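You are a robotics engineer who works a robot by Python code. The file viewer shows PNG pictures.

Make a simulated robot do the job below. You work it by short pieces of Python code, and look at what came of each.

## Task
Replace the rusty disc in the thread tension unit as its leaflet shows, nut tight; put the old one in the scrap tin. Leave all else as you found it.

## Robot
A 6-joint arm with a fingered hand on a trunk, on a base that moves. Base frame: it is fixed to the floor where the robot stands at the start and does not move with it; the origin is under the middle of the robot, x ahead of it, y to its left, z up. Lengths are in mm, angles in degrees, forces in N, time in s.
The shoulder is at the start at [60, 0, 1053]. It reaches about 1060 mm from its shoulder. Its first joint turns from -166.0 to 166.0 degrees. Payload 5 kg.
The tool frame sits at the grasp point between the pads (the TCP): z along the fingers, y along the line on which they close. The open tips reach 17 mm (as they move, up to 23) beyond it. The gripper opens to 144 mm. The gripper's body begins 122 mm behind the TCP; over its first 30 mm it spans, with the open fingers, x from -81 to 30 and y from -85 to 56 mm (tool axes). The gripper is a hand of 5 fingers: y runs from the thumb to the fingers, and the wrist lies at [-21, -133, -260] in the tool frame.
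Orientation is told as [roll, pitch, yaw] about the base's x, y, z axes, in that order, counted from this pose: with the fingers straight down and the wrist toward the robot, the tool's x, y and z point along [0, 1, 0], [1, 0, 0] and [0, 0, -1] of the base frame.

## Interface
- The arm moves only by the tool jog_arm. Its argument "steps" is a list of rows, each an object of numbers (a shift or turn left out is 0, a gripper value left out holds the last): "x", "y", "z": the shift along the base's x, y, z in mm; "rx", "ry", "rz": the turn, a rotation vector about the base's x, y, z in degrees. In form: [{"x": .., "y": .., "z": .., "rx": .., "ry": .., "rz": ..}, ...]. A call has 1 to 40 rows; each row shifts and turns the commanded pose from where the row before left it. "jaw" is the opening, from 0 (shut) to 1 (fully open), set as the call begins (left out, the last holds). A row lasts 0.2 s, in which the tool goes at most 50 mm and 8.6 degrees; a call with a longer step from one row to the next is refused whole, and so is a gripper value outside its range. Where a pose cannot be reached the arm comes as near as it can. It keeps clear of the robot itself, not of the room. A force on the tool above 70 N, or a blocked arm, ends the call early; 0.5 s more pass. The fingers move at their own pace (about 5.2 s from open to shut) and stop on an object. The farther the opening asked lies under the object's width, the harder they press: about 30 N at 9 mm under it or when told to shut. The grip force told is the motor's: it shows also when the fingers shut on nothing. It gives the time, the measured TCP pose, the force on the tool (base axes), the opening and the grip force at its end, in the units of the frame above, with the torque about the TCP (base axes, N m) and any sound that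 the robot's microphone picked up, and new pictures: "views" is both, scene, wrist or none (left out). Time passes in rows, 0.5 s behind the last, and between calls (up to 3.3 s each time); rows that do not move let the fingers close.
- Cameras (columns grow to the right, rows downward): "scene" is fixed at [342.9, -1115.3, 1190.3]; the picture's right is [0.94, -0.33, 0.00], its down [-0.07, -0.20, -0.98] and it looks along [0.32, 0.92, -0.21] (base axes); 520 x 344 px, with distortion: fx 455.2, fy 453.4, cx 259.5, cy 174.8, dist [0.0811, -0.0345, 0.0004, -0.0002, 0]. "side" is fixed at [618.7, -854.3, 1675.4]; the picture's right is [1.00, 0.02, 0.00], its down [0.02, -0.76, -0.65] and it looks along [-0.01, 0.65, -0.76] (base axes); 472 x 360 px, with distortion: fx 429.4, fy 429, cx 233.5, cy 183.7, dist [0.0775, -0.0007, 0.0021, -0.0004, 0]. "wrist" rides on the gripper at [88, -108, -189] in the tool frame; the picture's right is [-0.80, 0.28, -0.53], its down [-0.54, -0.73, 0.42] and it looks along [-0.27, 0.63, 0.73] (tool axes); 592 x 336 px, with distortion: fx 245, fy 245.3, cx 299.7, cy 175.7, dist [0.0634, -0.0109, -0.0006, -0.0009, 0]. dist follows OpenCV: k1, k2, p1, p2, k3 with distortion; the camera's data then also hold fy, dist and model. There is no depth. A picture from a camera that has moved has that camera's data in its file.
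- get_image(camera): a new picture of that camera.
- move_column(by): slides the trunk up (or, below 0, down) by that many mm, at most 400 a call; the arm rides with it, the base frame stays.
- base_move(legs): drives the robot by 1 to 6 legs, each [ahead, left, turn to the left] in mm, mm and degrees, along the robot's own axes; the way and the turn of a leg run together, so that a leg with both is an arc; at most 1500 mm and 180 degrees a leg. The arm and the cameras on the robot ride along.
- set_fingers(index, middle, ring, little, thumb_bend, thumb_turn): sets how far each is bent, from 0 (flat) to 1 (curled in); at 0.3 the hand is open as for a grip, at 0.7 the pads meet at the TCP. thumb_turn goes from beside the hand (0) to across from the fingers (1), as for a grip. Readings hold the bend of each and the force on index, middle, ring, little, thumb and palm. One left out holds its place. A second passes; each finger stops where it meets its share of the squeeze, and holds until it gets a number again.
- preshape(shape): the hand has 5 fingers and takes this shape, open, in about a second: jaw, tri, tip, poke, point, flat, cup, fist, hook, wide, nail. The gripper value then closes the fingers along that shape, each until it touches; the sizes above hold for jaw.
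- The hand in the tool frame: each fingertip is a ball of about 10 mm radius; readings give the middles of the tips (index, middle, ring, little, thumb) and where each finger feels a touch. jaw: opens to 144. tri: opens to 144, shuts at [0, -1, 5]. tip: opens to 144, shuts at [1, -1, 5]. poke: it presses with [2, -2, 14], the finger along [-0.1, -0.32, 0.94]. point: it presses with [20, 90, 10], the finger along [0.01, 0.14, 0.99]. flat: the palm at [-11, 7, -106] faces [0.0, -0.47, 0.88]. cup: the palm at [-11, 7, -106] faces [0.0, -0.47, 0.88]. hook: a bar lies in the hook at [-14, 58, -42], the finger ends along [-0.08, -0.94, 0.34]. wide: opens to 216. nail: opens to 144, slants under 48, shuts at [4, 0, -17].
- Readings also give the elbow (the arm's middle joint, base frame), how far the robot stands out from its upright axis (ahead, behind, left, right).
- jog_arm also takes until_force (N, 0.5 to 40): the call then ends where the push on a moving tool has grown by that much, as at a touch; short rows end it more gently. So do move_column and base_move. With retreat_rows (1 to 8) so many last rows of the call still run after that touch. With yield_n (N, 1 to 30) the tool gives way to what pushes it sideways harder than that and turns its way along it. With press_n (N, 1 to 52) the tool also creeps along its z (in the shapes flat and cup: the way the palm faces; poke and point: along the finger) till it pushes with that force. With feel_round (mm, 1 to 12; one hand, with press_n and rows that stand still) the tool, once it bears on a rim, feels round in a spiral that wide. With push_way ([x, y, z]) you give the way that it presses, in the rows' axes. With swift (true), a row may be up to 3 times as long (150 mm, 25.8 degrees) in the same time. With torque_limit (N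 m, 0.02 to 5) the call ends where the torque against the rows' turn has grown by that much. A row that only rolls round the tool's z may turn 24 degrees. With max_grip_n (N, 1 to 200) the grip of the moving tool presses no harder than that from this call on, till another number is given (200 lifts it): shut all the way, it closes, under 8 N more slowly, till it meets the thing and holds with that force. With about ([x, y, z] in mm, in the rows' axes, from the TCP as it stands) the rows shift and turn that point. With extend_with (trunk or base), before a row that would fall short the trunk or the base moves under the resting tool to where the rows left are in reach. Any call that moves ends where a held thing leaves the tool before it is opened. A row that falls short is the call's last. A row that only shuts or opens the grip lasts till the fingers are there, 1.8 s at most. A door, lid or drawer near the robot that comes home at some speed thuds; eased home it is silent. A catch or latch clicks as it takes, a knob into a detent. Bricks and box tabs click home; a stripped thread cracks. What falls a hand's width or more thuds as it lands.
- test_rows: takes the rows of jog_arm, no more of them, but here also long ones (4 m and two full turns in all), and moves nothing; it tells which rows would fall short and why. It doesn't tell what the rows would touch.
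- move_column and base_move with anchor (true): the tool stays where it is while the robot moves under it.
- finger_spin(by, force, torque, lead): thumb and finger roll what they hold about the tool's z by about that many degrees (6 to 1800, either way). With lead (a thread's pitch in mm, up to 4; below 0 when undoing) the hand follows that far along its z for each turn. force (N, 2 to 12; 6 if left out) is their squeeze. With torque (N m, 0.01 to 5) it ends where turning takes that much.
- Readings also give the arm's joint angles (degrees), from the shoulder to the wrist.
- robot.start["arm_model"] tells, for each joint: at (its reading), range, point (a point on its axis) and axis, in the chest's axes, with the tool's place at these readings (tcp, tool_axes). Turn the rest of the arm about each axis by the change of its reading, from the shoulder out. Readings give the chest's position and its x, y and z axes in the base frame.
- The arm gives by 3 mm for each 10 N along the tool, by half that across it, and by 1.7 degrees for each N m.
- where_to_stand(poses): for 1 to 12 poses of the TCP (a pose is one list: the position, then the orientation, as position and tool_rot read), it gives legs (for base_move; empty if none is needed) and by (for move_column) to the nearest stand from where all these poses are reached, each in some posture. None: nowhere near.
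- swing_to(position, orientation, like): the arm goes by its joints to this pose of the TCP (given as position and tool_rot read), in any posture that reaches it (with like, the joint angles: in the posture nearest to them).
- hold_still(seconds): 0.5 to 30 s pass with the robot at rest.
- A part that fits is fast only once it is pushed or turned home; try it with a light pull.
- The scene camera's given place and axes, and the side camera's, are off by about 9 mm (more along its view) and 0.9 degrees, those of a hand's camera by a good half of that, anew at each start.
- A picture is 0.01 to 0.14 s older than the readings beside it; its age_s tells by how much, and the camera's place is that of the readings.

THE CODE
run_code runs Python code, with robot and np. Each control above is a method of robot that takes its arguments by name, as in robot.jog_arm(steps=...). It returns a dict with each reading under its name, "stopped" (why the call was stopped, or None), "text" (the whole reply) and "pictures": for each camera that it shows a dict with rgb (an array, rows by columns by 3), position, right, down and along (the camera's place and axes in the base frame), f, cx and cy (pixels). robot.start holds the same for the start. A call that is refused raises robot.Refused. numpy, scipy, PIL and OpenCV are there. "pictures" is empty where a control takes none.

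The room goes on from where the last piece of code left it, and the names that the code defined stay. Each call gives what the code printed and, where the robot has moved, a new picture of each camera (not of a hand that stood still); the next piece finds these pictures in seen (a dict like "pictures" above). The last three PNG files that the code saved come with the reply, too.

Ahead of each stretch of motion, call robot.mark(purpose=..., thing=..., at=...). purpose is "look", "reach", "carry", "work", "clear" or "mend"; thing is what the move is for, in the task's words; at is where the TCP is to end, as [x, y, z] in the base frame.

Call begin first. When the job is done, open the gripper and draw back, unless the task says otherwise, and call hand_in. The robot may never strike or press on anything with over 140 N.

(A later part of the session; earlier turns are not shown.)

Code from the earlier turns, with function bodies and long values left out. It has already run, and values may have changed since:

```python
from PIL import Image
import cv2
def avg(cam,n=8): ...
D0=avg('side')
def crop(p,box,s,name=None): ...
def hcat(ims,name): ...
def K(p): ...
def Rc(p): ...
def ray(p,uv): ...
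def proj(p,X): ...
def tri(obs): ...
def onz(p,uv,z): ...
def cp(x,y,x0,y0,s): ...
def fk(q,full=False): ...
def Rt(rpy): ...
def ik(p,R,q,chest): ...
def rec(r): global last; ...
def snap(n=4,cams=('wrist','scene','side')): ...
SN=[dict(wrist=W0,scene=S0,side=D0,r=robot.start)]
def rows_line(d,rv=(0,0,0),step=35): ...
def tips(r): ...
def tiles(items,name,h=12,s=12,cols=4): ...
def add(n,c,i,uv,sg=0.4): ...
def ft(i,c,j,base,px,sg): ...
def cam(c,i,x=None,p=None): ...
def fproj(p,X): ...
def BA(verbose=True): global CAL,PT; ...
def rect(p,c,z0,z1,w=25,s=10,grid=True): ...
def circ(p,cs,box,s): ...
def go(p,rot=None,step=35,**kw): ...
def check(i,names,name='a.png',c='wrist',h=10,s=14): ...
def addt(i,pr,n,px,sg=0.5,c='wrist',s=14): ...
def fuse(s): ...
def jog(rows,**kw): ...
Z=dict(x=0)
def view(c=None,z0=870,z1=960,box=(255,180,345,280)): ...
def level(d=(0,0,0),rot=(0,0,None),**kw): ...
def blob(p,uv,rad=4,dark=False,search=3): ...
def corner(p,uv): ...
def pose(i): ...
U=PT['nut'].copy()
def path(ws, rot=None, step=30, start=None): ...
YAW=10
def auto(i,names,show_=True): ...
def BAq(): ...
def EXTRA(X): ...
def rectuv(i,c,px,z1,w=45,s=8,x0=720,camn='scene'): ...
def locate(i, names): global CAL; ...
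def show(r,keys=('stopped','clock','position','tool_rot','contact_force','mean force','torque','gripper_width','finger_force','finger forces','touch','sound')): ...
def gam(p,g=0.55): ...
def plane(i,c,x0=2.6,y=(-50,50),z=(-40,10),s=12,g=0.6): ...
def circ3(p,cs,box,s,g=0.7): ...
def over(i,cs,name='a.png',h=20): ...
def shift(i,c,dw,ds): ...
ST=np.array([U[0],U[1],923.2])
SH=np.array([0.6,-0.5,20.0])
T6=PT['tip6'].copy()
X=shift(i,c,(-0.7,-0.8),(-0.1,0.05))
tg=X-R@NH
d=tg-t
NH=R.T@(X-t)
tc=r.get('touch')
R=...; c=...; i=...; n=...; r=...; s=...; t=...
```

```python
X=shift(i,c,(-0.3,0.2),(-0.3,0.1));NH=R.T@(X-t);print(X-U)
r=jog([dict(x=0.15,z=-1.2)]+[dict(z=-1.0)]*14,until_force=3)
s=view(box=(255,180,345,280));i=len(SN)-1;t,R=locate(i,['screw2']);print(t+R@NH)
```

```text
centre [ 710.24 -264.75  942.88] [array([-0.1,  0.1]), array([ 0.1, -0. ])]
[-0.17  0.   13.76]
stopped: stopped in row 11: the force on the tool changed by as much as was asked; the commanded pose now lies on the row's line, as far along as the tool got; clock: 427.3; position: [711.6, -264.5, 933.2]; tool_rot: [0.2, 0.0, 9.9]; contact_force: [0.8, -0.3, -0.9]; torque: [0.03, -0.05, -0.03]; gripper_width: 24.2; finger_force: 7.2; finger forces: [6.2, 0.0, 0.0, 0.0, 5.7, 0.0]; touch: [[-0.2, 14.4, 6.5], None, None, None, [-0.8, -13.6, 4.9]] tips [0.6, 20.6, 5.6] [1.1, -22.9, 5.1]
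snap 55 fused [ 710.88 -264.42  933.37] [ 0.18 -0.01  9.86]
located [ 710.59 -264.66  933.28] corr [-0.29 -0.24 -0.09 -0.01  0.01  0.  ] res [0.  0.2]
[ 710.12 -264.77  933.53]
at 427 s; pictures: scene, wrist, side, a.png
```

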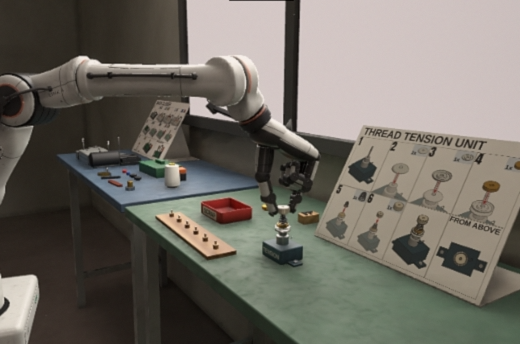

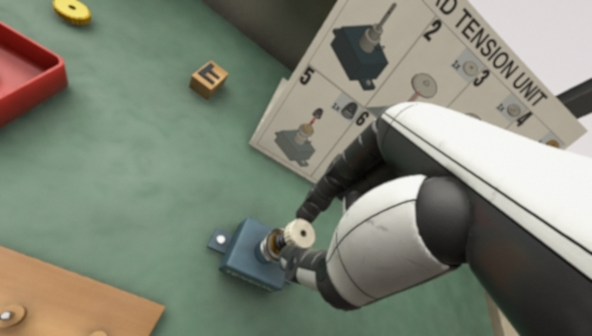

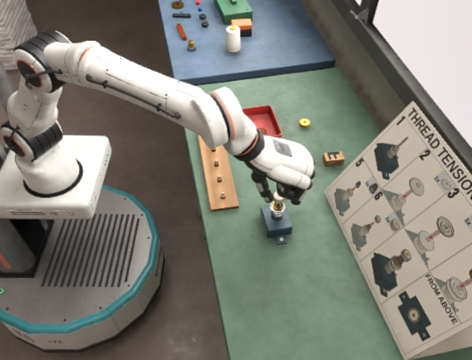

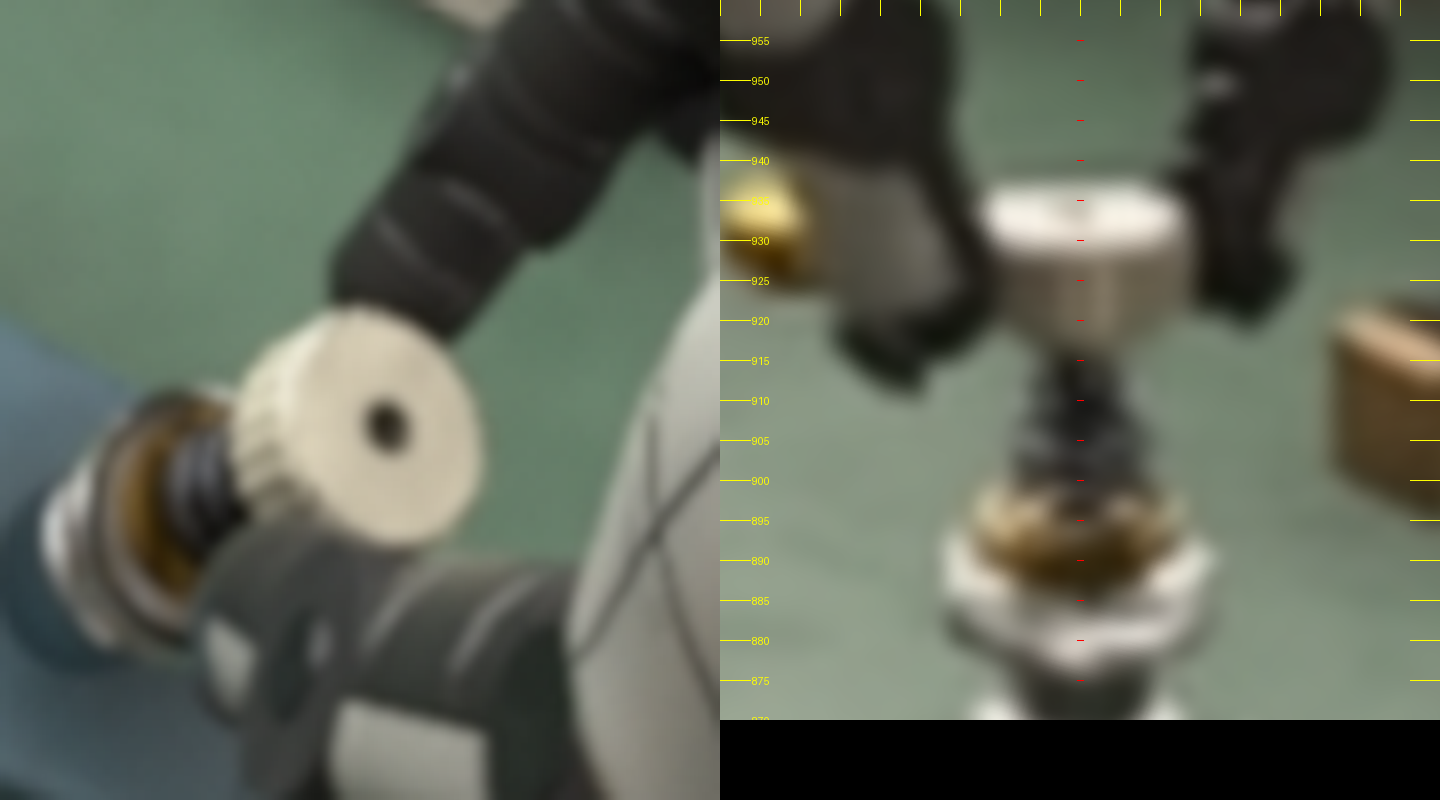

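```python
robot.mark(purpose='work',thing='nut',at=[U[0]+0.3,U[1],928])
r=jog([dict(z=-0.6)])
r=rec(robot.finger_spin(by=720,lead=1.0,force=8,torque=0.15));print(r['text'])
s=view();i=len(SN)-1;t,R=locate(i,['screw2'])
def nutz(i):
    p=cam('wrist',i);uv=blob(p,(303.5,232),4,True,4);o,d=ray(p,uv)
    k=np.dot(U[:2]-o[:2],d[:2])/np.dot(d[:2],d[:2]);return o+k*d
print(nutz(i),[nutz(j).round(1) for j in (3,5,6,7,55)])
```

```text
stopped: None; clock: 427.5; position: [711.6, -264.5, 933.2]; tool_rot: [0.2, 0.0, 9.9]; contact_force: [0.2, -1.0, -0.5]; torque: [-0.01, -0.01, 0.01]; gripper_width: 24.2; finger_force: 7.6; finger forces: [6.1, 0.1, 0.0, 0.1, 5.7, 0.0]; touch: [[0.1, 14.1, 5.3], None, None, None, [-0.9, -13.9, 3.3]] tips [0.6, 20.6, 5.6] [1.1, -22.9, 5.1]
clock: 463.5
position: [710.3, -265.3, 931.4]
tool_rot: [0.1, 0.1, 9.9]
contact_force: [-0.5, -0.1, -0.5]
torque: [0.0, 0.03, -0.02]
gripper_width: 29.5
finger_force: 0.1
shape: tip
bend: [0.62, 0.96, 0.98, 0.99, 0.64, 1.0]
finger forces: [0.0, 0.1, 0.0, 0.0, 0.1, 0.0]
fingertips: [[9.1, 23.7, 6.4], [-12.1, -4.8, -73.7], [-34.3, -8.8, -83.8], [-51.6, -9.1, -93.0], [-8.6, -24.8, 4.1]]
joint angles: [30.6, 27.2, 0.0, 62.5, 5.3, 74.4, -67.5]
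elbow: [229.2, -103.3, 1149.4]
trunk travel left (down, up): [-263.0, 327.0]
robot x, y, heading: [-2.7, -0.6, 0.2]
stands out: [775.0, 319.0, 319.0, 369.0]
chest position: [0.4, -0.9, 854.3]
chest axes: [[1.0, 0.0, -0.0012], [0.0, 1.0, 0.0005], [0.0012, -0.0005, 1.0]]
fingers rolled: 719.0
strokes: 18
snap 56 fused [ 710.41 -264.75  930.72] [0.11 0.05 9.87]
located [ 710.64 -264.53  930.79] corr [ 0.24  0.21  0.07  0.01 -0.01 -0.  ] res [-0.  -0.2]
[ 710.24 -265.03  930.22] [array([ 710.5, -264.7,  928.9]), array([ 710.3, -265. ,  930.3]), array([ 710.3, -265. ,  931.1]), array([ 710.4, -264.9,  932. ]), array([ 710.3, -264.9,  933.6])]
at 464 s; pictures: scene, wrist, side, a.png
```

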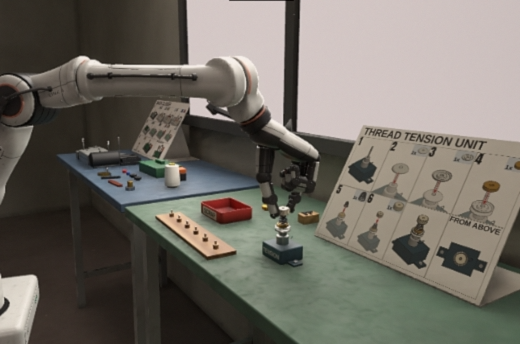

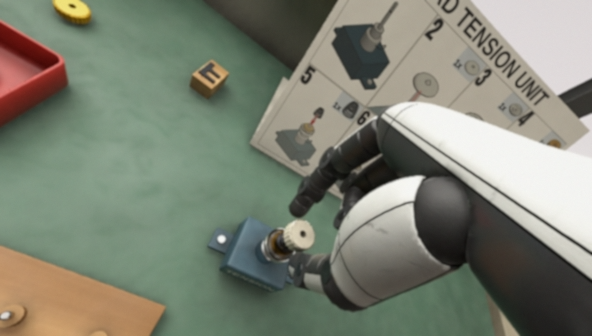

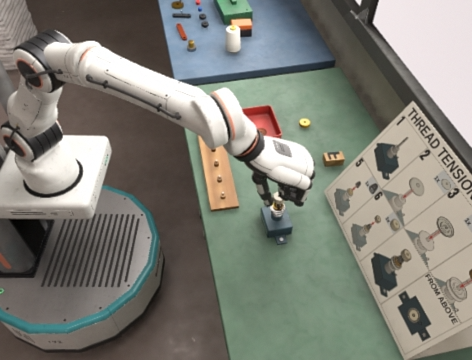

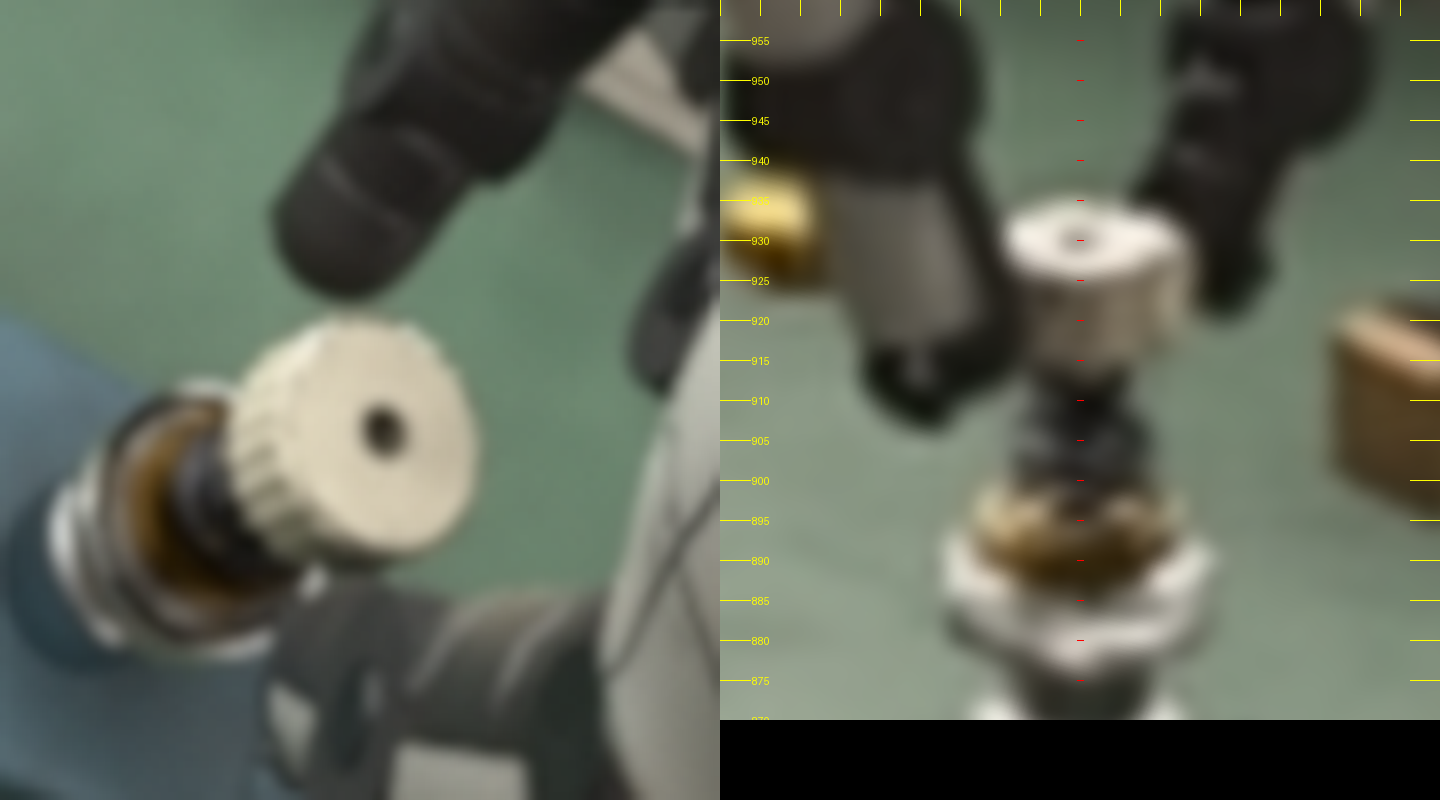

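```python
r=rec(robot.finger_spin(by=600,lead=1.6,force=8,torque=0.15));print(r['text'])
s=view();i=len(SN)-1;t,R=locate(i,['screw2']);print(nutz(i))
```

```text
clock: 498.0
position: [710.6, -264.2, 928.2]
tool_rot: [0.1, 0.0, 9.9]
contact_force: [0.4, -0.5, -1.0]
mean force: [-0.47, -0.13, 0.31]
torque: [0.0, -0.01, 0.03]
gripper_width: 29.0
finger_force: 0.0
shape: tip
bend: [0.62, 0.95, 0.97, 0.99, 0.64, 1.0]
finger forces: [0.0, 0.1, 0.1, 0.1, 0.0, 0.1]
fingertips: [[6.6, 24.4, 6.1], [-12.0, -3.2, -71.9], [-35.1, -9.3, -83.0], [-51.6, -9.1, -93.0], [-5.3, -25.1, 4.6]]
joint angles: [30.6, 27.1, 0.0, 63.0, 5.5, 73.9, -67.5]
elbow: [229.4, -99.5, 1152.1]
trunk travel left (down, up): [-263.0, 327.0]
robot x, y, heading: [-2.7, -0.6, 0.2]
stands out: [775.0, 319.0, 319.0, 369.0]
chest position: [0.5, -0.9, 854.3]
chest axes: [[1.0, 0.0, -0.0012], [0.0, 1.0, 0.0005], [0.0012, -0.0005, 1.0]]
fingers rolled: 597.0
strokes: 16
snap 57 fused [ 710.38 -264.4   928.42] [0.11 0.05 9.87]
located [ 710.57 -264.33  928.49] corr [ 0.19  0.07  0.07  0.   -0.01 -0.  ] res [ 0.  -0.1]
[ 710.25 -265.01  928.92]
at 498 s; pictures: scene, wrist, side, a.png
```

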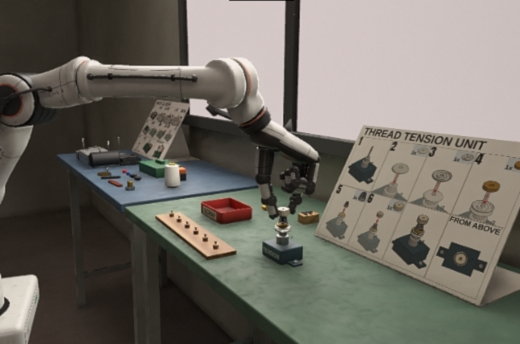

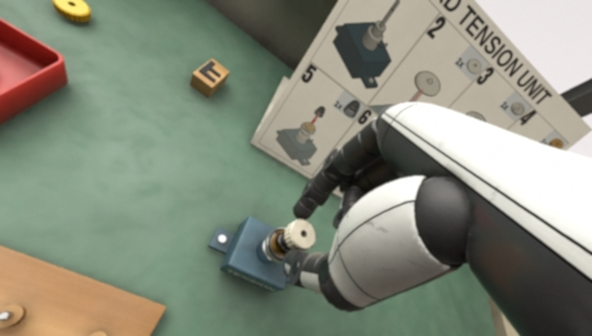

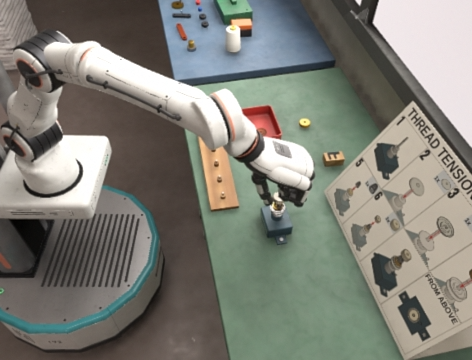

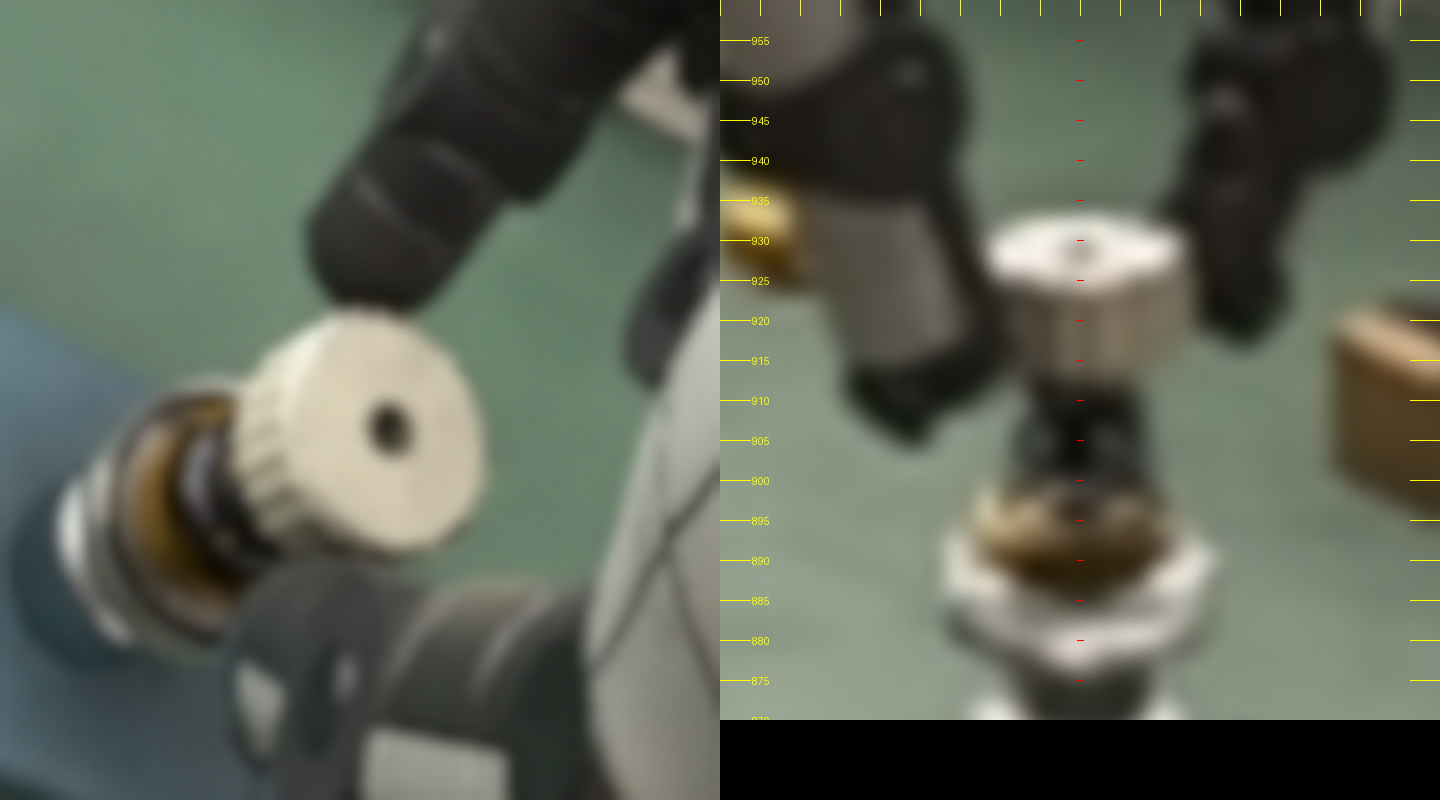

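```python
r=jog([dict(z=-0.6)]+[Z]*4,jaw=0,max_grip_n=20)
s=view();i0=len(SN)-1;locate(i0,['screw2'])
r=jog([dict(rz=-1.5)]*14,torque_limit=0.15);print(r['text'])
s=view();i=len(SN)-1;t,R=locate(i,['screw2']);print(nutz(i))
def unroll(i,z=(917.5,926),r=13.6):
    p=cam('wrist',i);a=np.radians(np.arange(80,230,0.25));zz=np.arange(z[1],z[0],-0.1)
    A,Zz=np.meshgrid(a,zz);c=nutz(i);X=np.c_[c[0]+r*np.cos(A.ravel()),c[1]+r*np.sin(A.ravel()),Zz.ravel()+c[2]-929]
    uv=fproj(p,X).reshape(*A.shape,2).astype(np.float32)
    return cv2.remap(p['rgb'],uv[...,0],uv[...,1],cv2.INTER_CUBIC)
Image.fromarray(np.vstack([unroll(j) for j in (3,4,57,i0,i)])).resize((1200,850)).save('b.png')
```

```text
stopped: None; clock: 499.9; position: [709.7, -265.3, 926.2]; tool_rot: [0.0, 0.0, 9.7]; contact_force: [-2.9, -1.3, 0.0]; mean force: [-2.57, -1.0, 0.35]; torque: [0.0, -0.02, -0.1]; gripper_width: 22.3; finger_force: 19.8; finger forces: [17.7, 0.0, 0.0, 0.0, 20.3, 0.0]; touch: [[1.0, 14.6, 5.4], None, None, None, [-2.5, -13.9, 3.6]] tips [1.8, 20.9, 5.4] [-0.5, -21.5, 4.3]
snap 58 fused [ 709.95 -264.99  926.69] [0.03 0.03 9.71]
located [ 710.14 -264.9   926.75] corr [ 0.18  0.09  0.06  0.   -0.01 -0.  ] res [ 0.  -0.1]
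stopped: None; clock: 503.4; position: [709.9, -265.2, 926.3]; tool_rot: [0.1, 0.1, -10.8]; contact_force: [-2.0, -0.1, -0.2]; torque: [-0.01, -0.02, 0.17]; gripper_width: 21.1; finger_force: 19.6; finger forces: [17.5, 0.0, 0.1, 0.0, 19.2, 0.0]; touch: [[0.2, 14.1, 5.2], None, None, None, [-2.7, -13.0, 4.3]] tips [1.3, 20.3, 4.7] [-2.5, -21.1, 3.9]
clock: 503.4
position: [709.9, -265.2, 926.3]
tool_rot: [0.1, 0.1, -10.8]
contact_force: [-2.0, -0.1, -0.2]
torque: [-0.01, -0.02, 0.17]
gripper_width: 21.1
finger_force: 19.6
shape: tip
bend: [0.64, 1.0, 1.0, 1.0, 0.65, 1.0]
finger forces: [17.5, 0.0, 0.1, 0.0, 19.2, 0.0]
fingertips: [[1.3, 20.3, 4.7], [-11.9, -2.6, -83.9], [-36.0, -6.6, -92.9], [-52.8, -8.7, -99.6], [-2.5, -21.1, 3.9]]
touch: [[0.2, 14.1, 5.2], -, -, -, [-2.7, -13.0, 4.3]]
joint angles: [26.9, 21.4, 0.0, 71.2, -4.3, 61.1, -36.9]
elbow: [207.9, -76.0, 1170.3]
joints allow a turn about the tool's z of: [90.0, -60.0]
trunk travel left (down, up): [-263.0, 327.0]
robot x, y, heading: [-2.7, -0.6, 0.2]
stands out: [772.0, 319.0, 319.0, 358.0]
chest position: [0.4, -0.9, 854.3]
chest axes: [[1.0, -0.0001, -0.0012], [0.0001, 1.0, 0.0004], [0.0012, -0.0004, 1.0]]
snap 59 fused [ 709.95 -265.3   927.05] [  0.05   0.14 -10.85]
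located [ 709.93 -265.3   927.04] corr [-0.02 -0.   -0.01 -0.    0.    0.  ] res [-0.  0.]
[ 710.   -265.07  928.92]
at 503 s; pictures: scene, wrist, side, a.png, b.png
```

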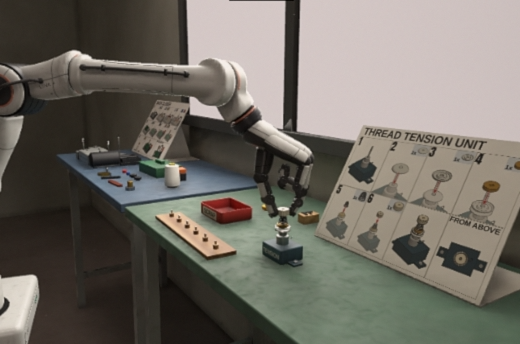

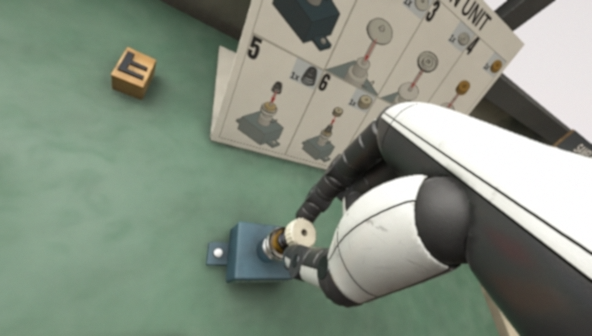

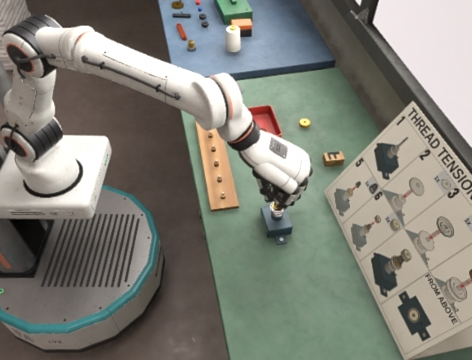

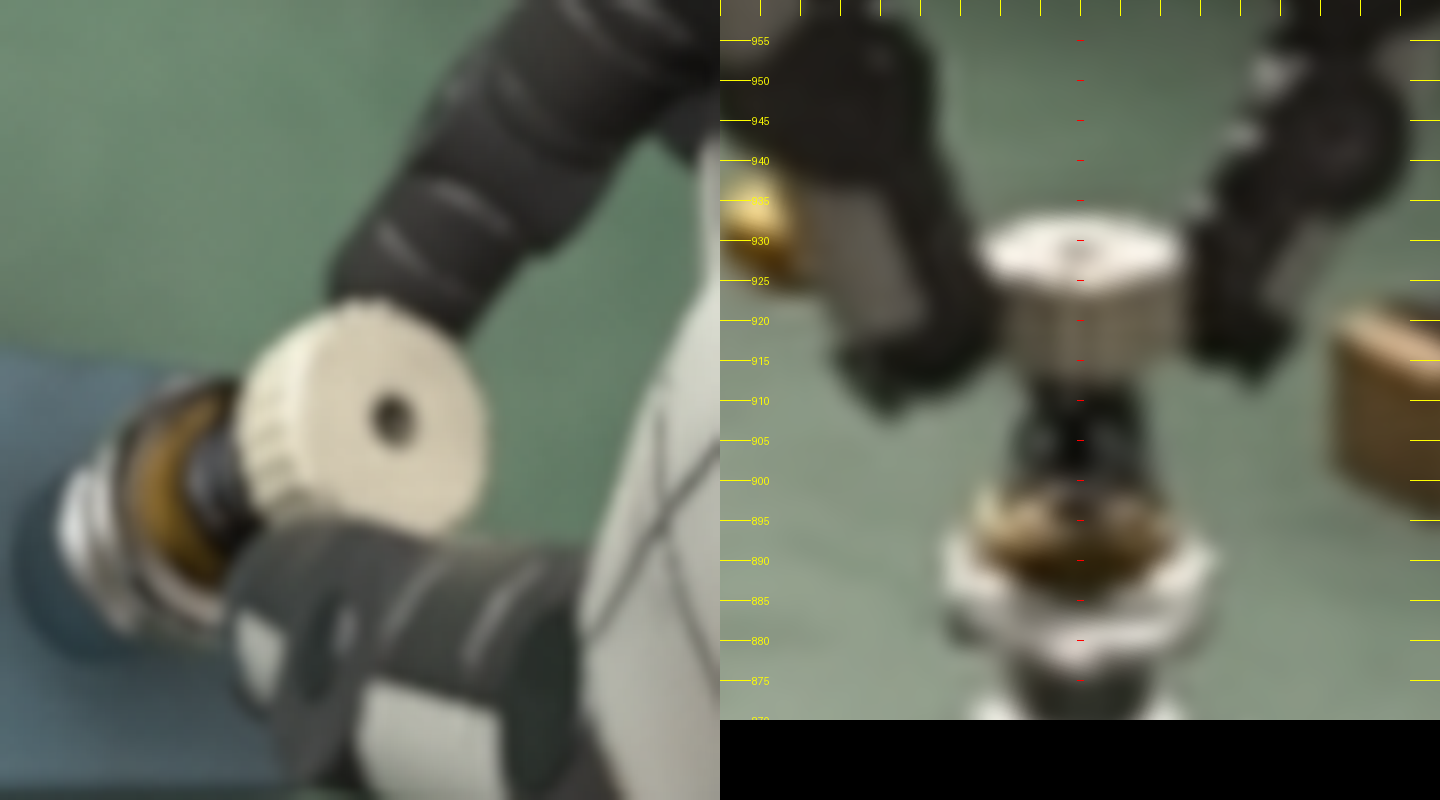

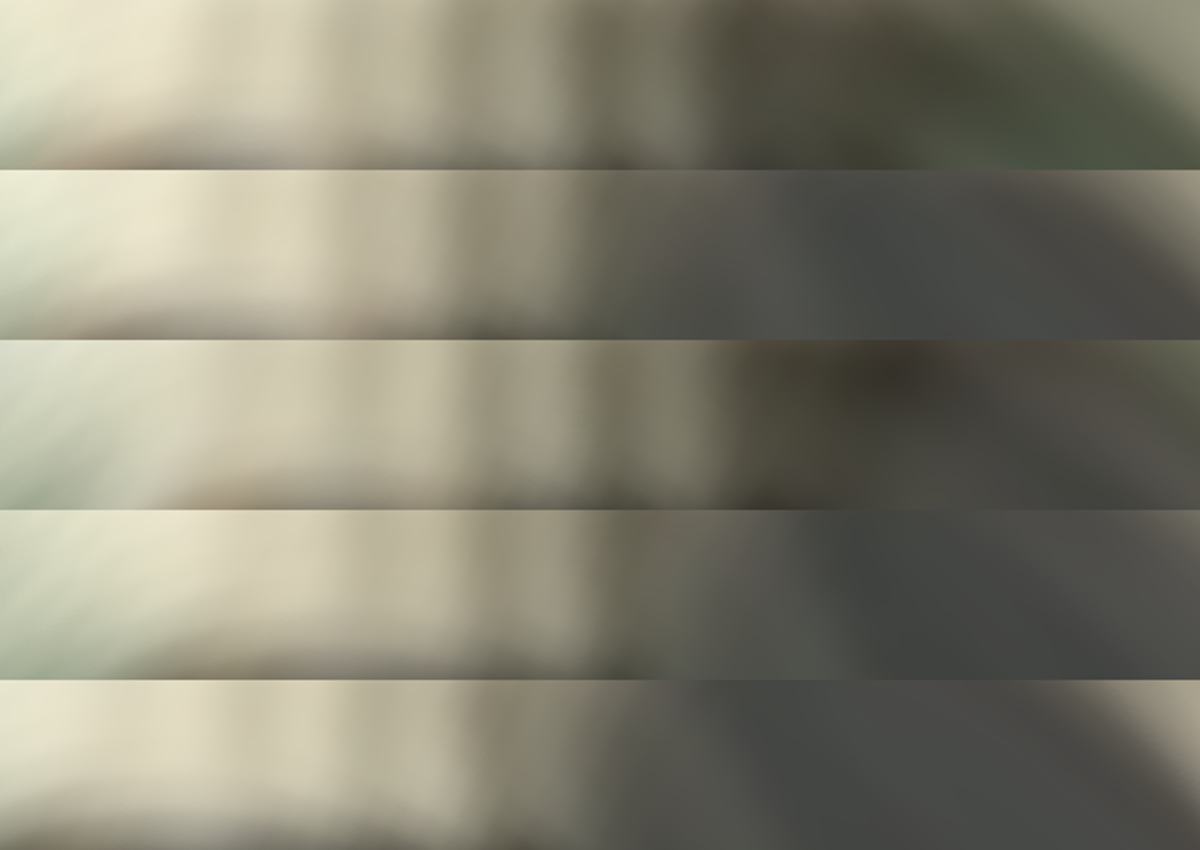

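```python
r=jog([Z]+[dict(rz=-1.25)]*6+[Z,Z],jaw=0,max_grip_n=28,torque_limit=0.12);print(r['text'])
s=view();i2=len(SN)-1;t,R=locate(i2,['screw2']);print(nutz(i2))
Image.fromarray(np.vstack([unroll(j) for j in (3,57,i0,i,i2)])).resize((1200,850)).save('b.png')
```

```text
stopped: None; clock: 506.8; position: [709.8, -264.9, 926.5]; tool_rot: [0.1, 0.2, -17.9]; contact_force: [-1.9, -0.5, 0.3]; mean force: [-1.65, -0.3, -0.25]; torque: [-0.01, -0.06, 0.27]; gripper_width: 20.7; finger_force: 27.8; finger forces: [26.1, 0.1, 0.0, 0.0, 27.8, 0.0]; touch: [[0.1, 13.6, 4.5], None, None, None, [-0.7, -13.2, 3.5]] tips [1.3, 20.3, 4.7] [-2.1, -21.0, 3.8]
clock: 506.8
position: [709.8, -264.9, 926.5]
tool_rot: [0.1, 0.2, -17.9]
contact_force: [-1.9, -0.5, 0.3]
mean force: [-1.65, -0.3, -0.25]
torque: [-0.01, -0.06, 0.27]
gripper_width: 20.7
finger_force: 27.8
shape: tip
bend: [0.64, 1.0, 1.0, 1.0, 0.65, 1.0]
finger forces: [26.1, 0.1, 0.0, 0.0, 27.8, 0.0]
fingertips: [[1.3, 20.3, 4.7], [-11.9, -2.6, -83.9], [-36.0, -6.6, -92.9], [-52.8, -8.7, -99.6], [-2.1, -21.0, 3.8]]
touch: [[0.1, 13.6, 4.5], -, -, -, [-0.7, -13.2, 3.5]]
joint angles: [25.3, 20.3, 0.0, 72.8, -9.9, 58.9, -25.5]
elbow: [203.6, -69.0, 1169.6]
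joints allow a turn about the tool's z of: [90.0, -60.0]
trunk travel left (down, up): [-263.0, 327.0]
robot x, y, heading: [-2.7, -0.6, 0.2]
stands out: [772.0, 319.0, 319.0, 359.0]
chest position: [0.4, -0.8, 854.3]
chest axes: [[1.0, 0.0, -0.0012], [0.0, 1.0, 0.0004], [0.0012, -0.0004, 1.0]]
snap 60 fused [ 710.14 -264.71  927.3 ] [  0.05   0.17 -17.86]
located [ 709.86 -265.    927.31] corr [-0.28 -0.3   0.01 -0.01  0.01  0.  ] res [0.1 0.2]
[ 710.03 -264.99  929.18]
at 507 s; pictures: scene, wrist, side, a.png, b.png
```

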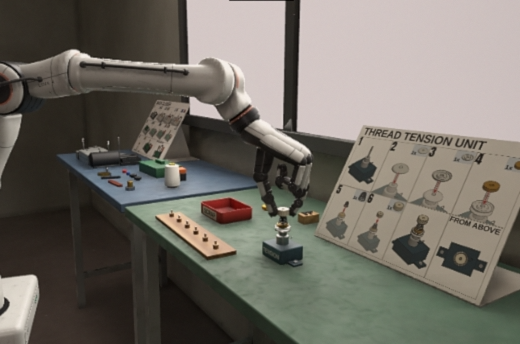

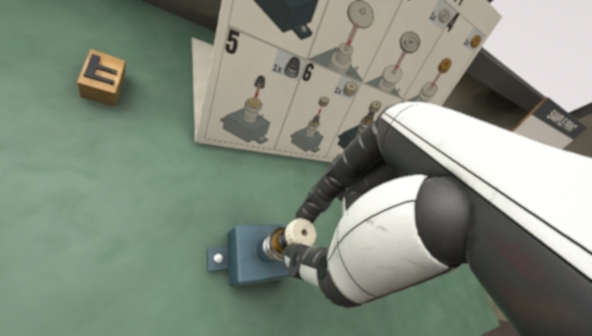

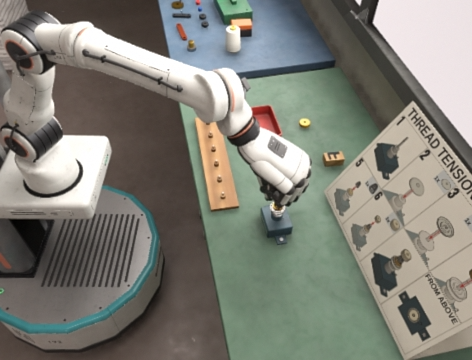

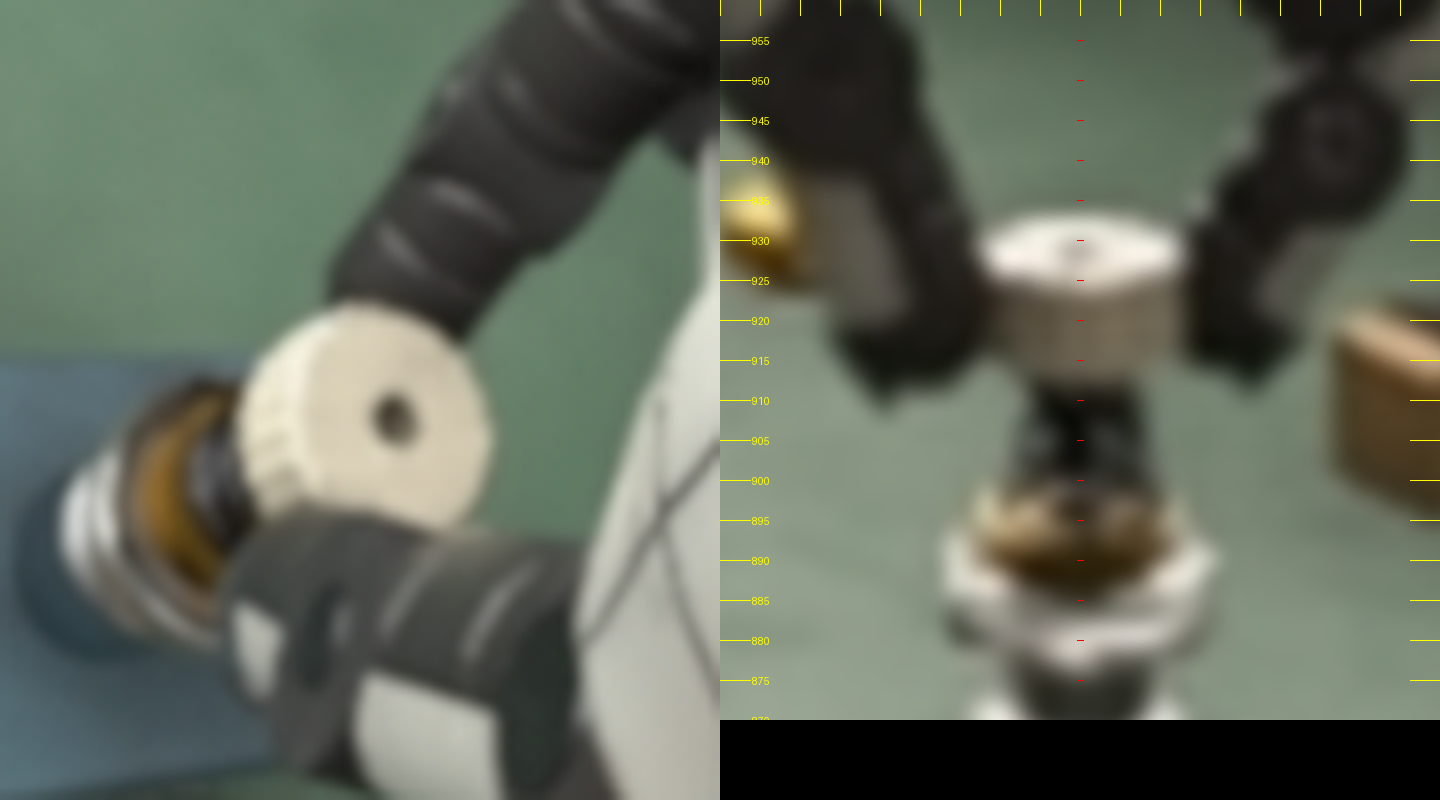

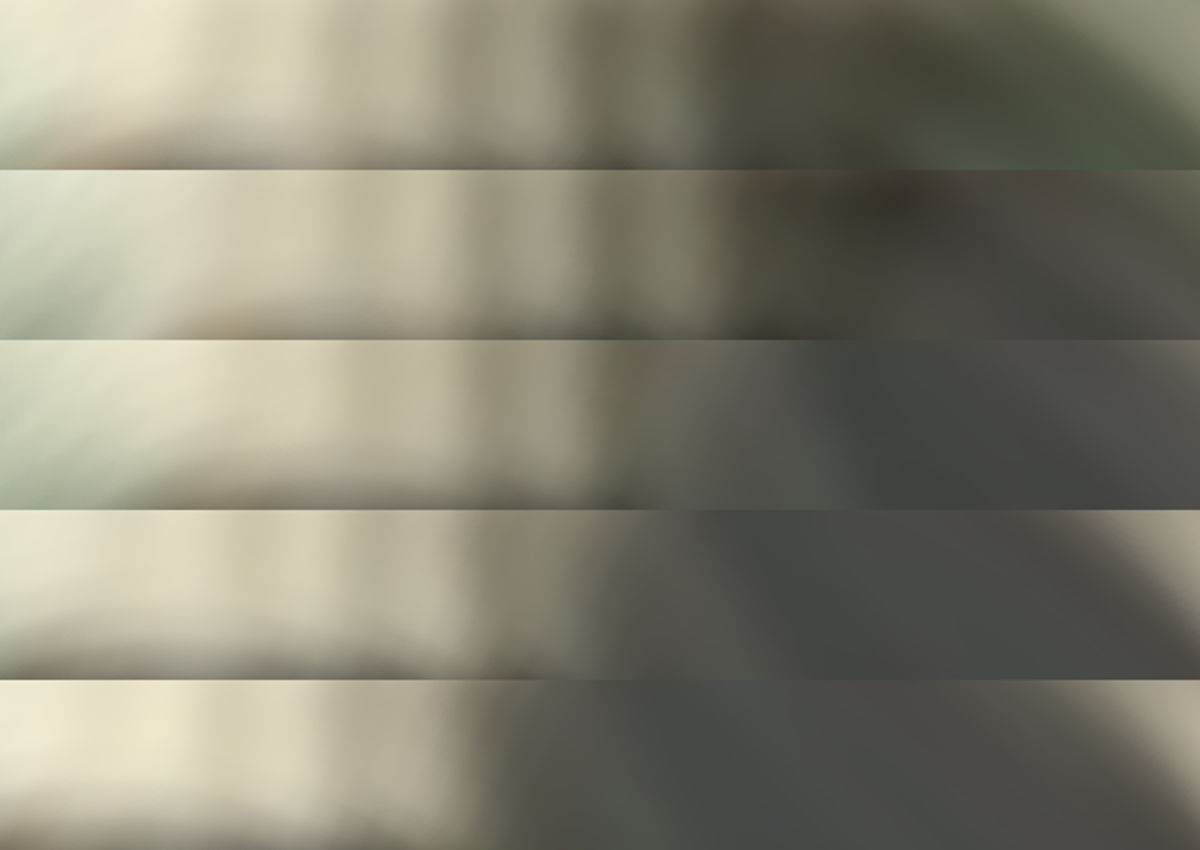

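```python
end=np.array([560,-330,1060])
robot.mark(purpose='clear',thing='nut',at=list(map(float,end)))
r=jog([Z,Z],jaw=0.32)
r=jog(path([t+[0,0,40],end],rot=[0,0,0],step=[15,35]),jaw=0.8)
s=snap(8);i=len(SN)-1
hcat([rect(cam('scene',i),U,845,940,w=22,s=8),rect(cam('scene',0),U,845,940,w=22,s=8),crop(s['side'],(260,186,296,250),11),crop(D0,(260,186,296,250),11)],'a.png')
hcat([crop(s['side'],(185,95,355,255),4),crop(D0,(185,95,355,255),4)],'b.png')
hcat([crop(s['wrist'],(215,130,315,230),7),crop(SN[59]['wrist'],(205,0,525,165),3)],'c.png')
```

```text
stopped: None; clock: 508.7; position: [710.2, -264.9, 928.1]; tool_rot: [0.0, 0.1, -18.4]; contact_force: [0.4, 0.2, 0.0]; mean force: [-0.25, -0.3, -0.8]; torque: [0.0, -0.01, 0.01]; gripper_width: 48.9; finger_force: 0.1; finger forces: [0.1, 0.0, 0.0, 0.0, 0.0, 0.1] tips [1.8, 32.9, 4.7] [0.4, -33.8, 4.3]
stopped: None; clock: 511.4; position: [560.2, -330.0, 1060.3]; tool_rot: [0.0, -0.3, -0.3]; contact_force: [0.6, 0.1, 0.0]; torque: [0.0, 0.01, 0.02]; gripper_width: 113.9; finger_force: 0.1; finger forces: [0.0, 0.0, 0.0, 0.0, 0.0, 0.0] tips [0.1, 67.1, 6.2] [-0.4, -69.7, 4.4]
at 511 s; pictures: scene, wrist, side, a.png, b.png, c.png
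```

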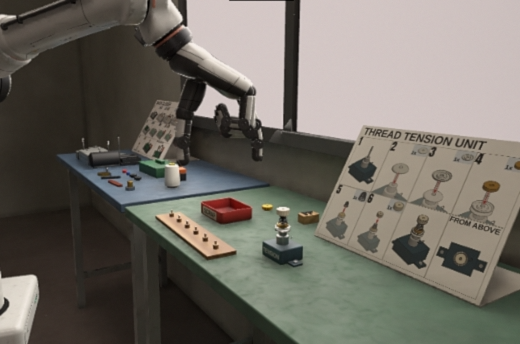

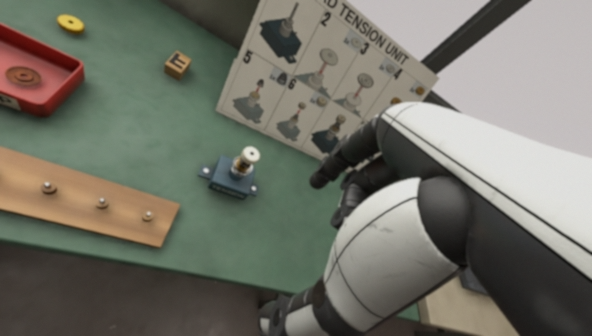

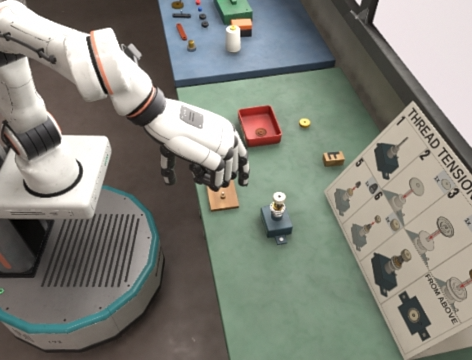

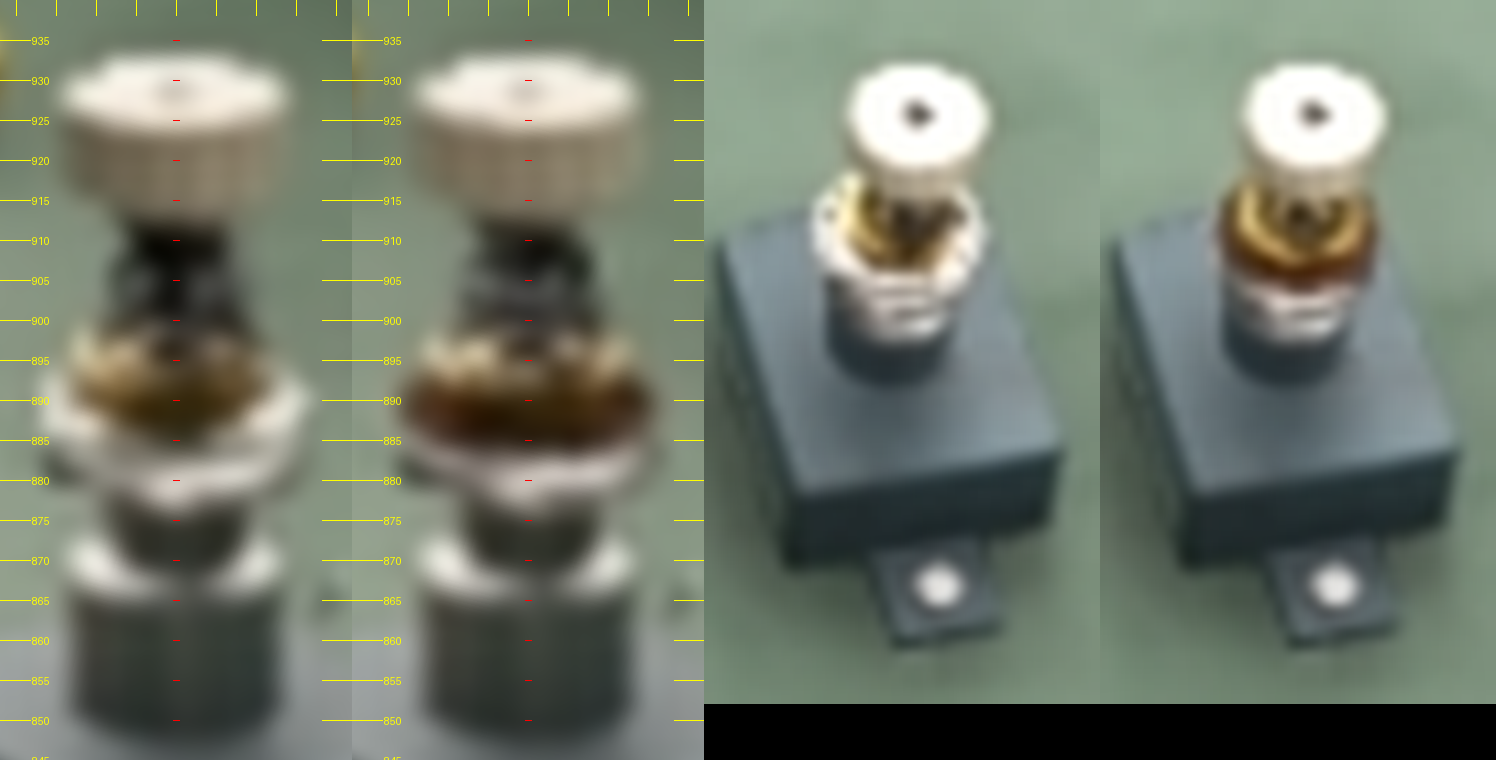

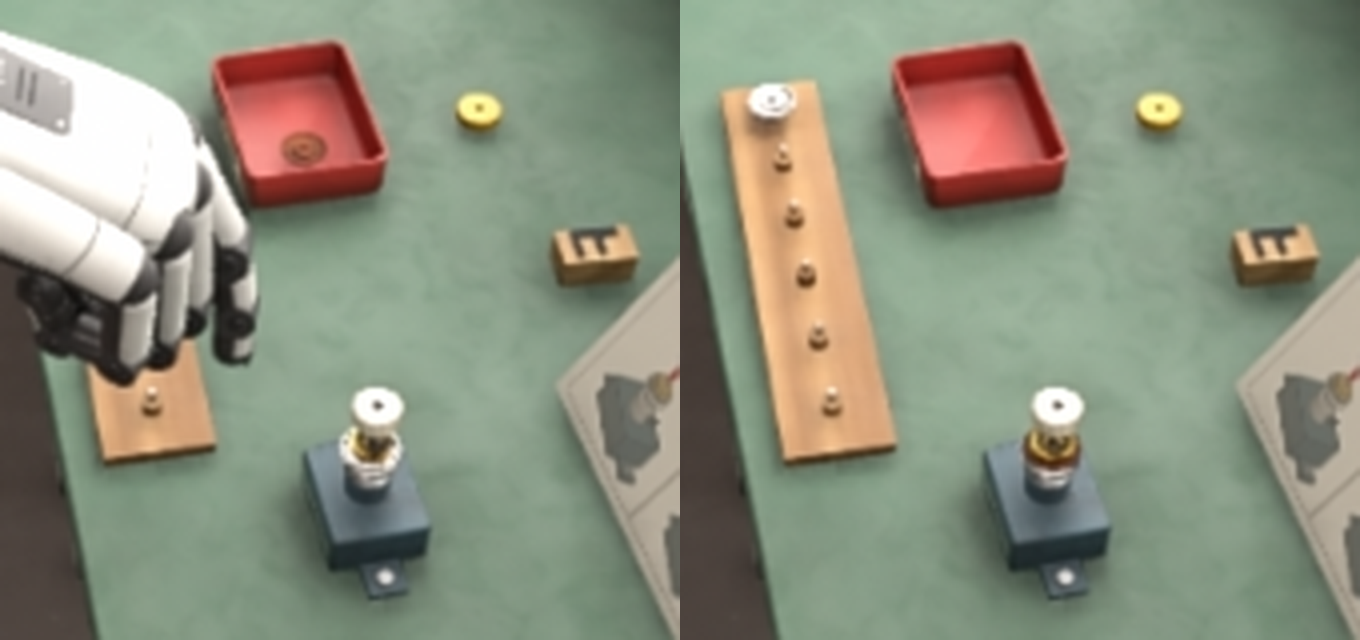

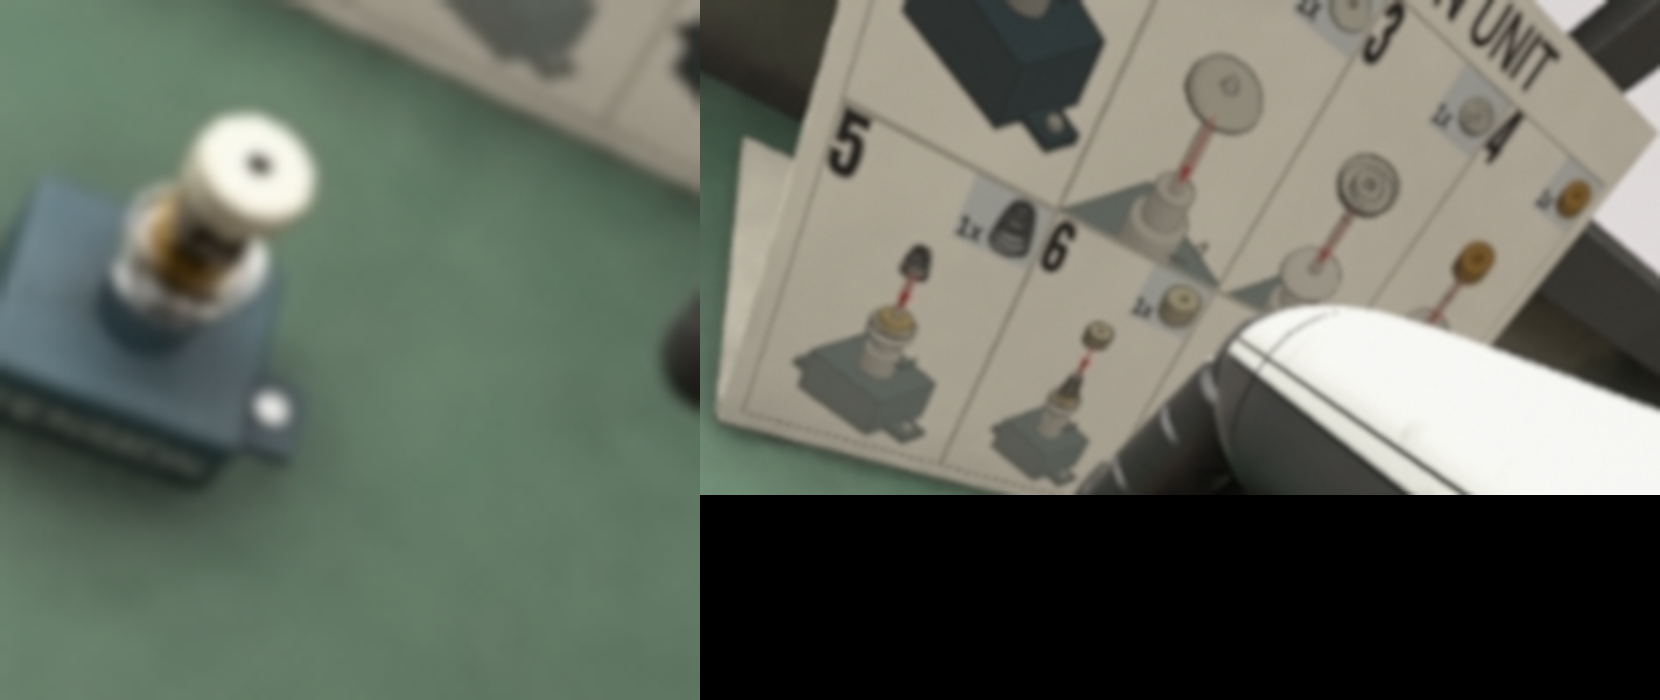

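Request:
hand_in()

```text
Handed in.
```

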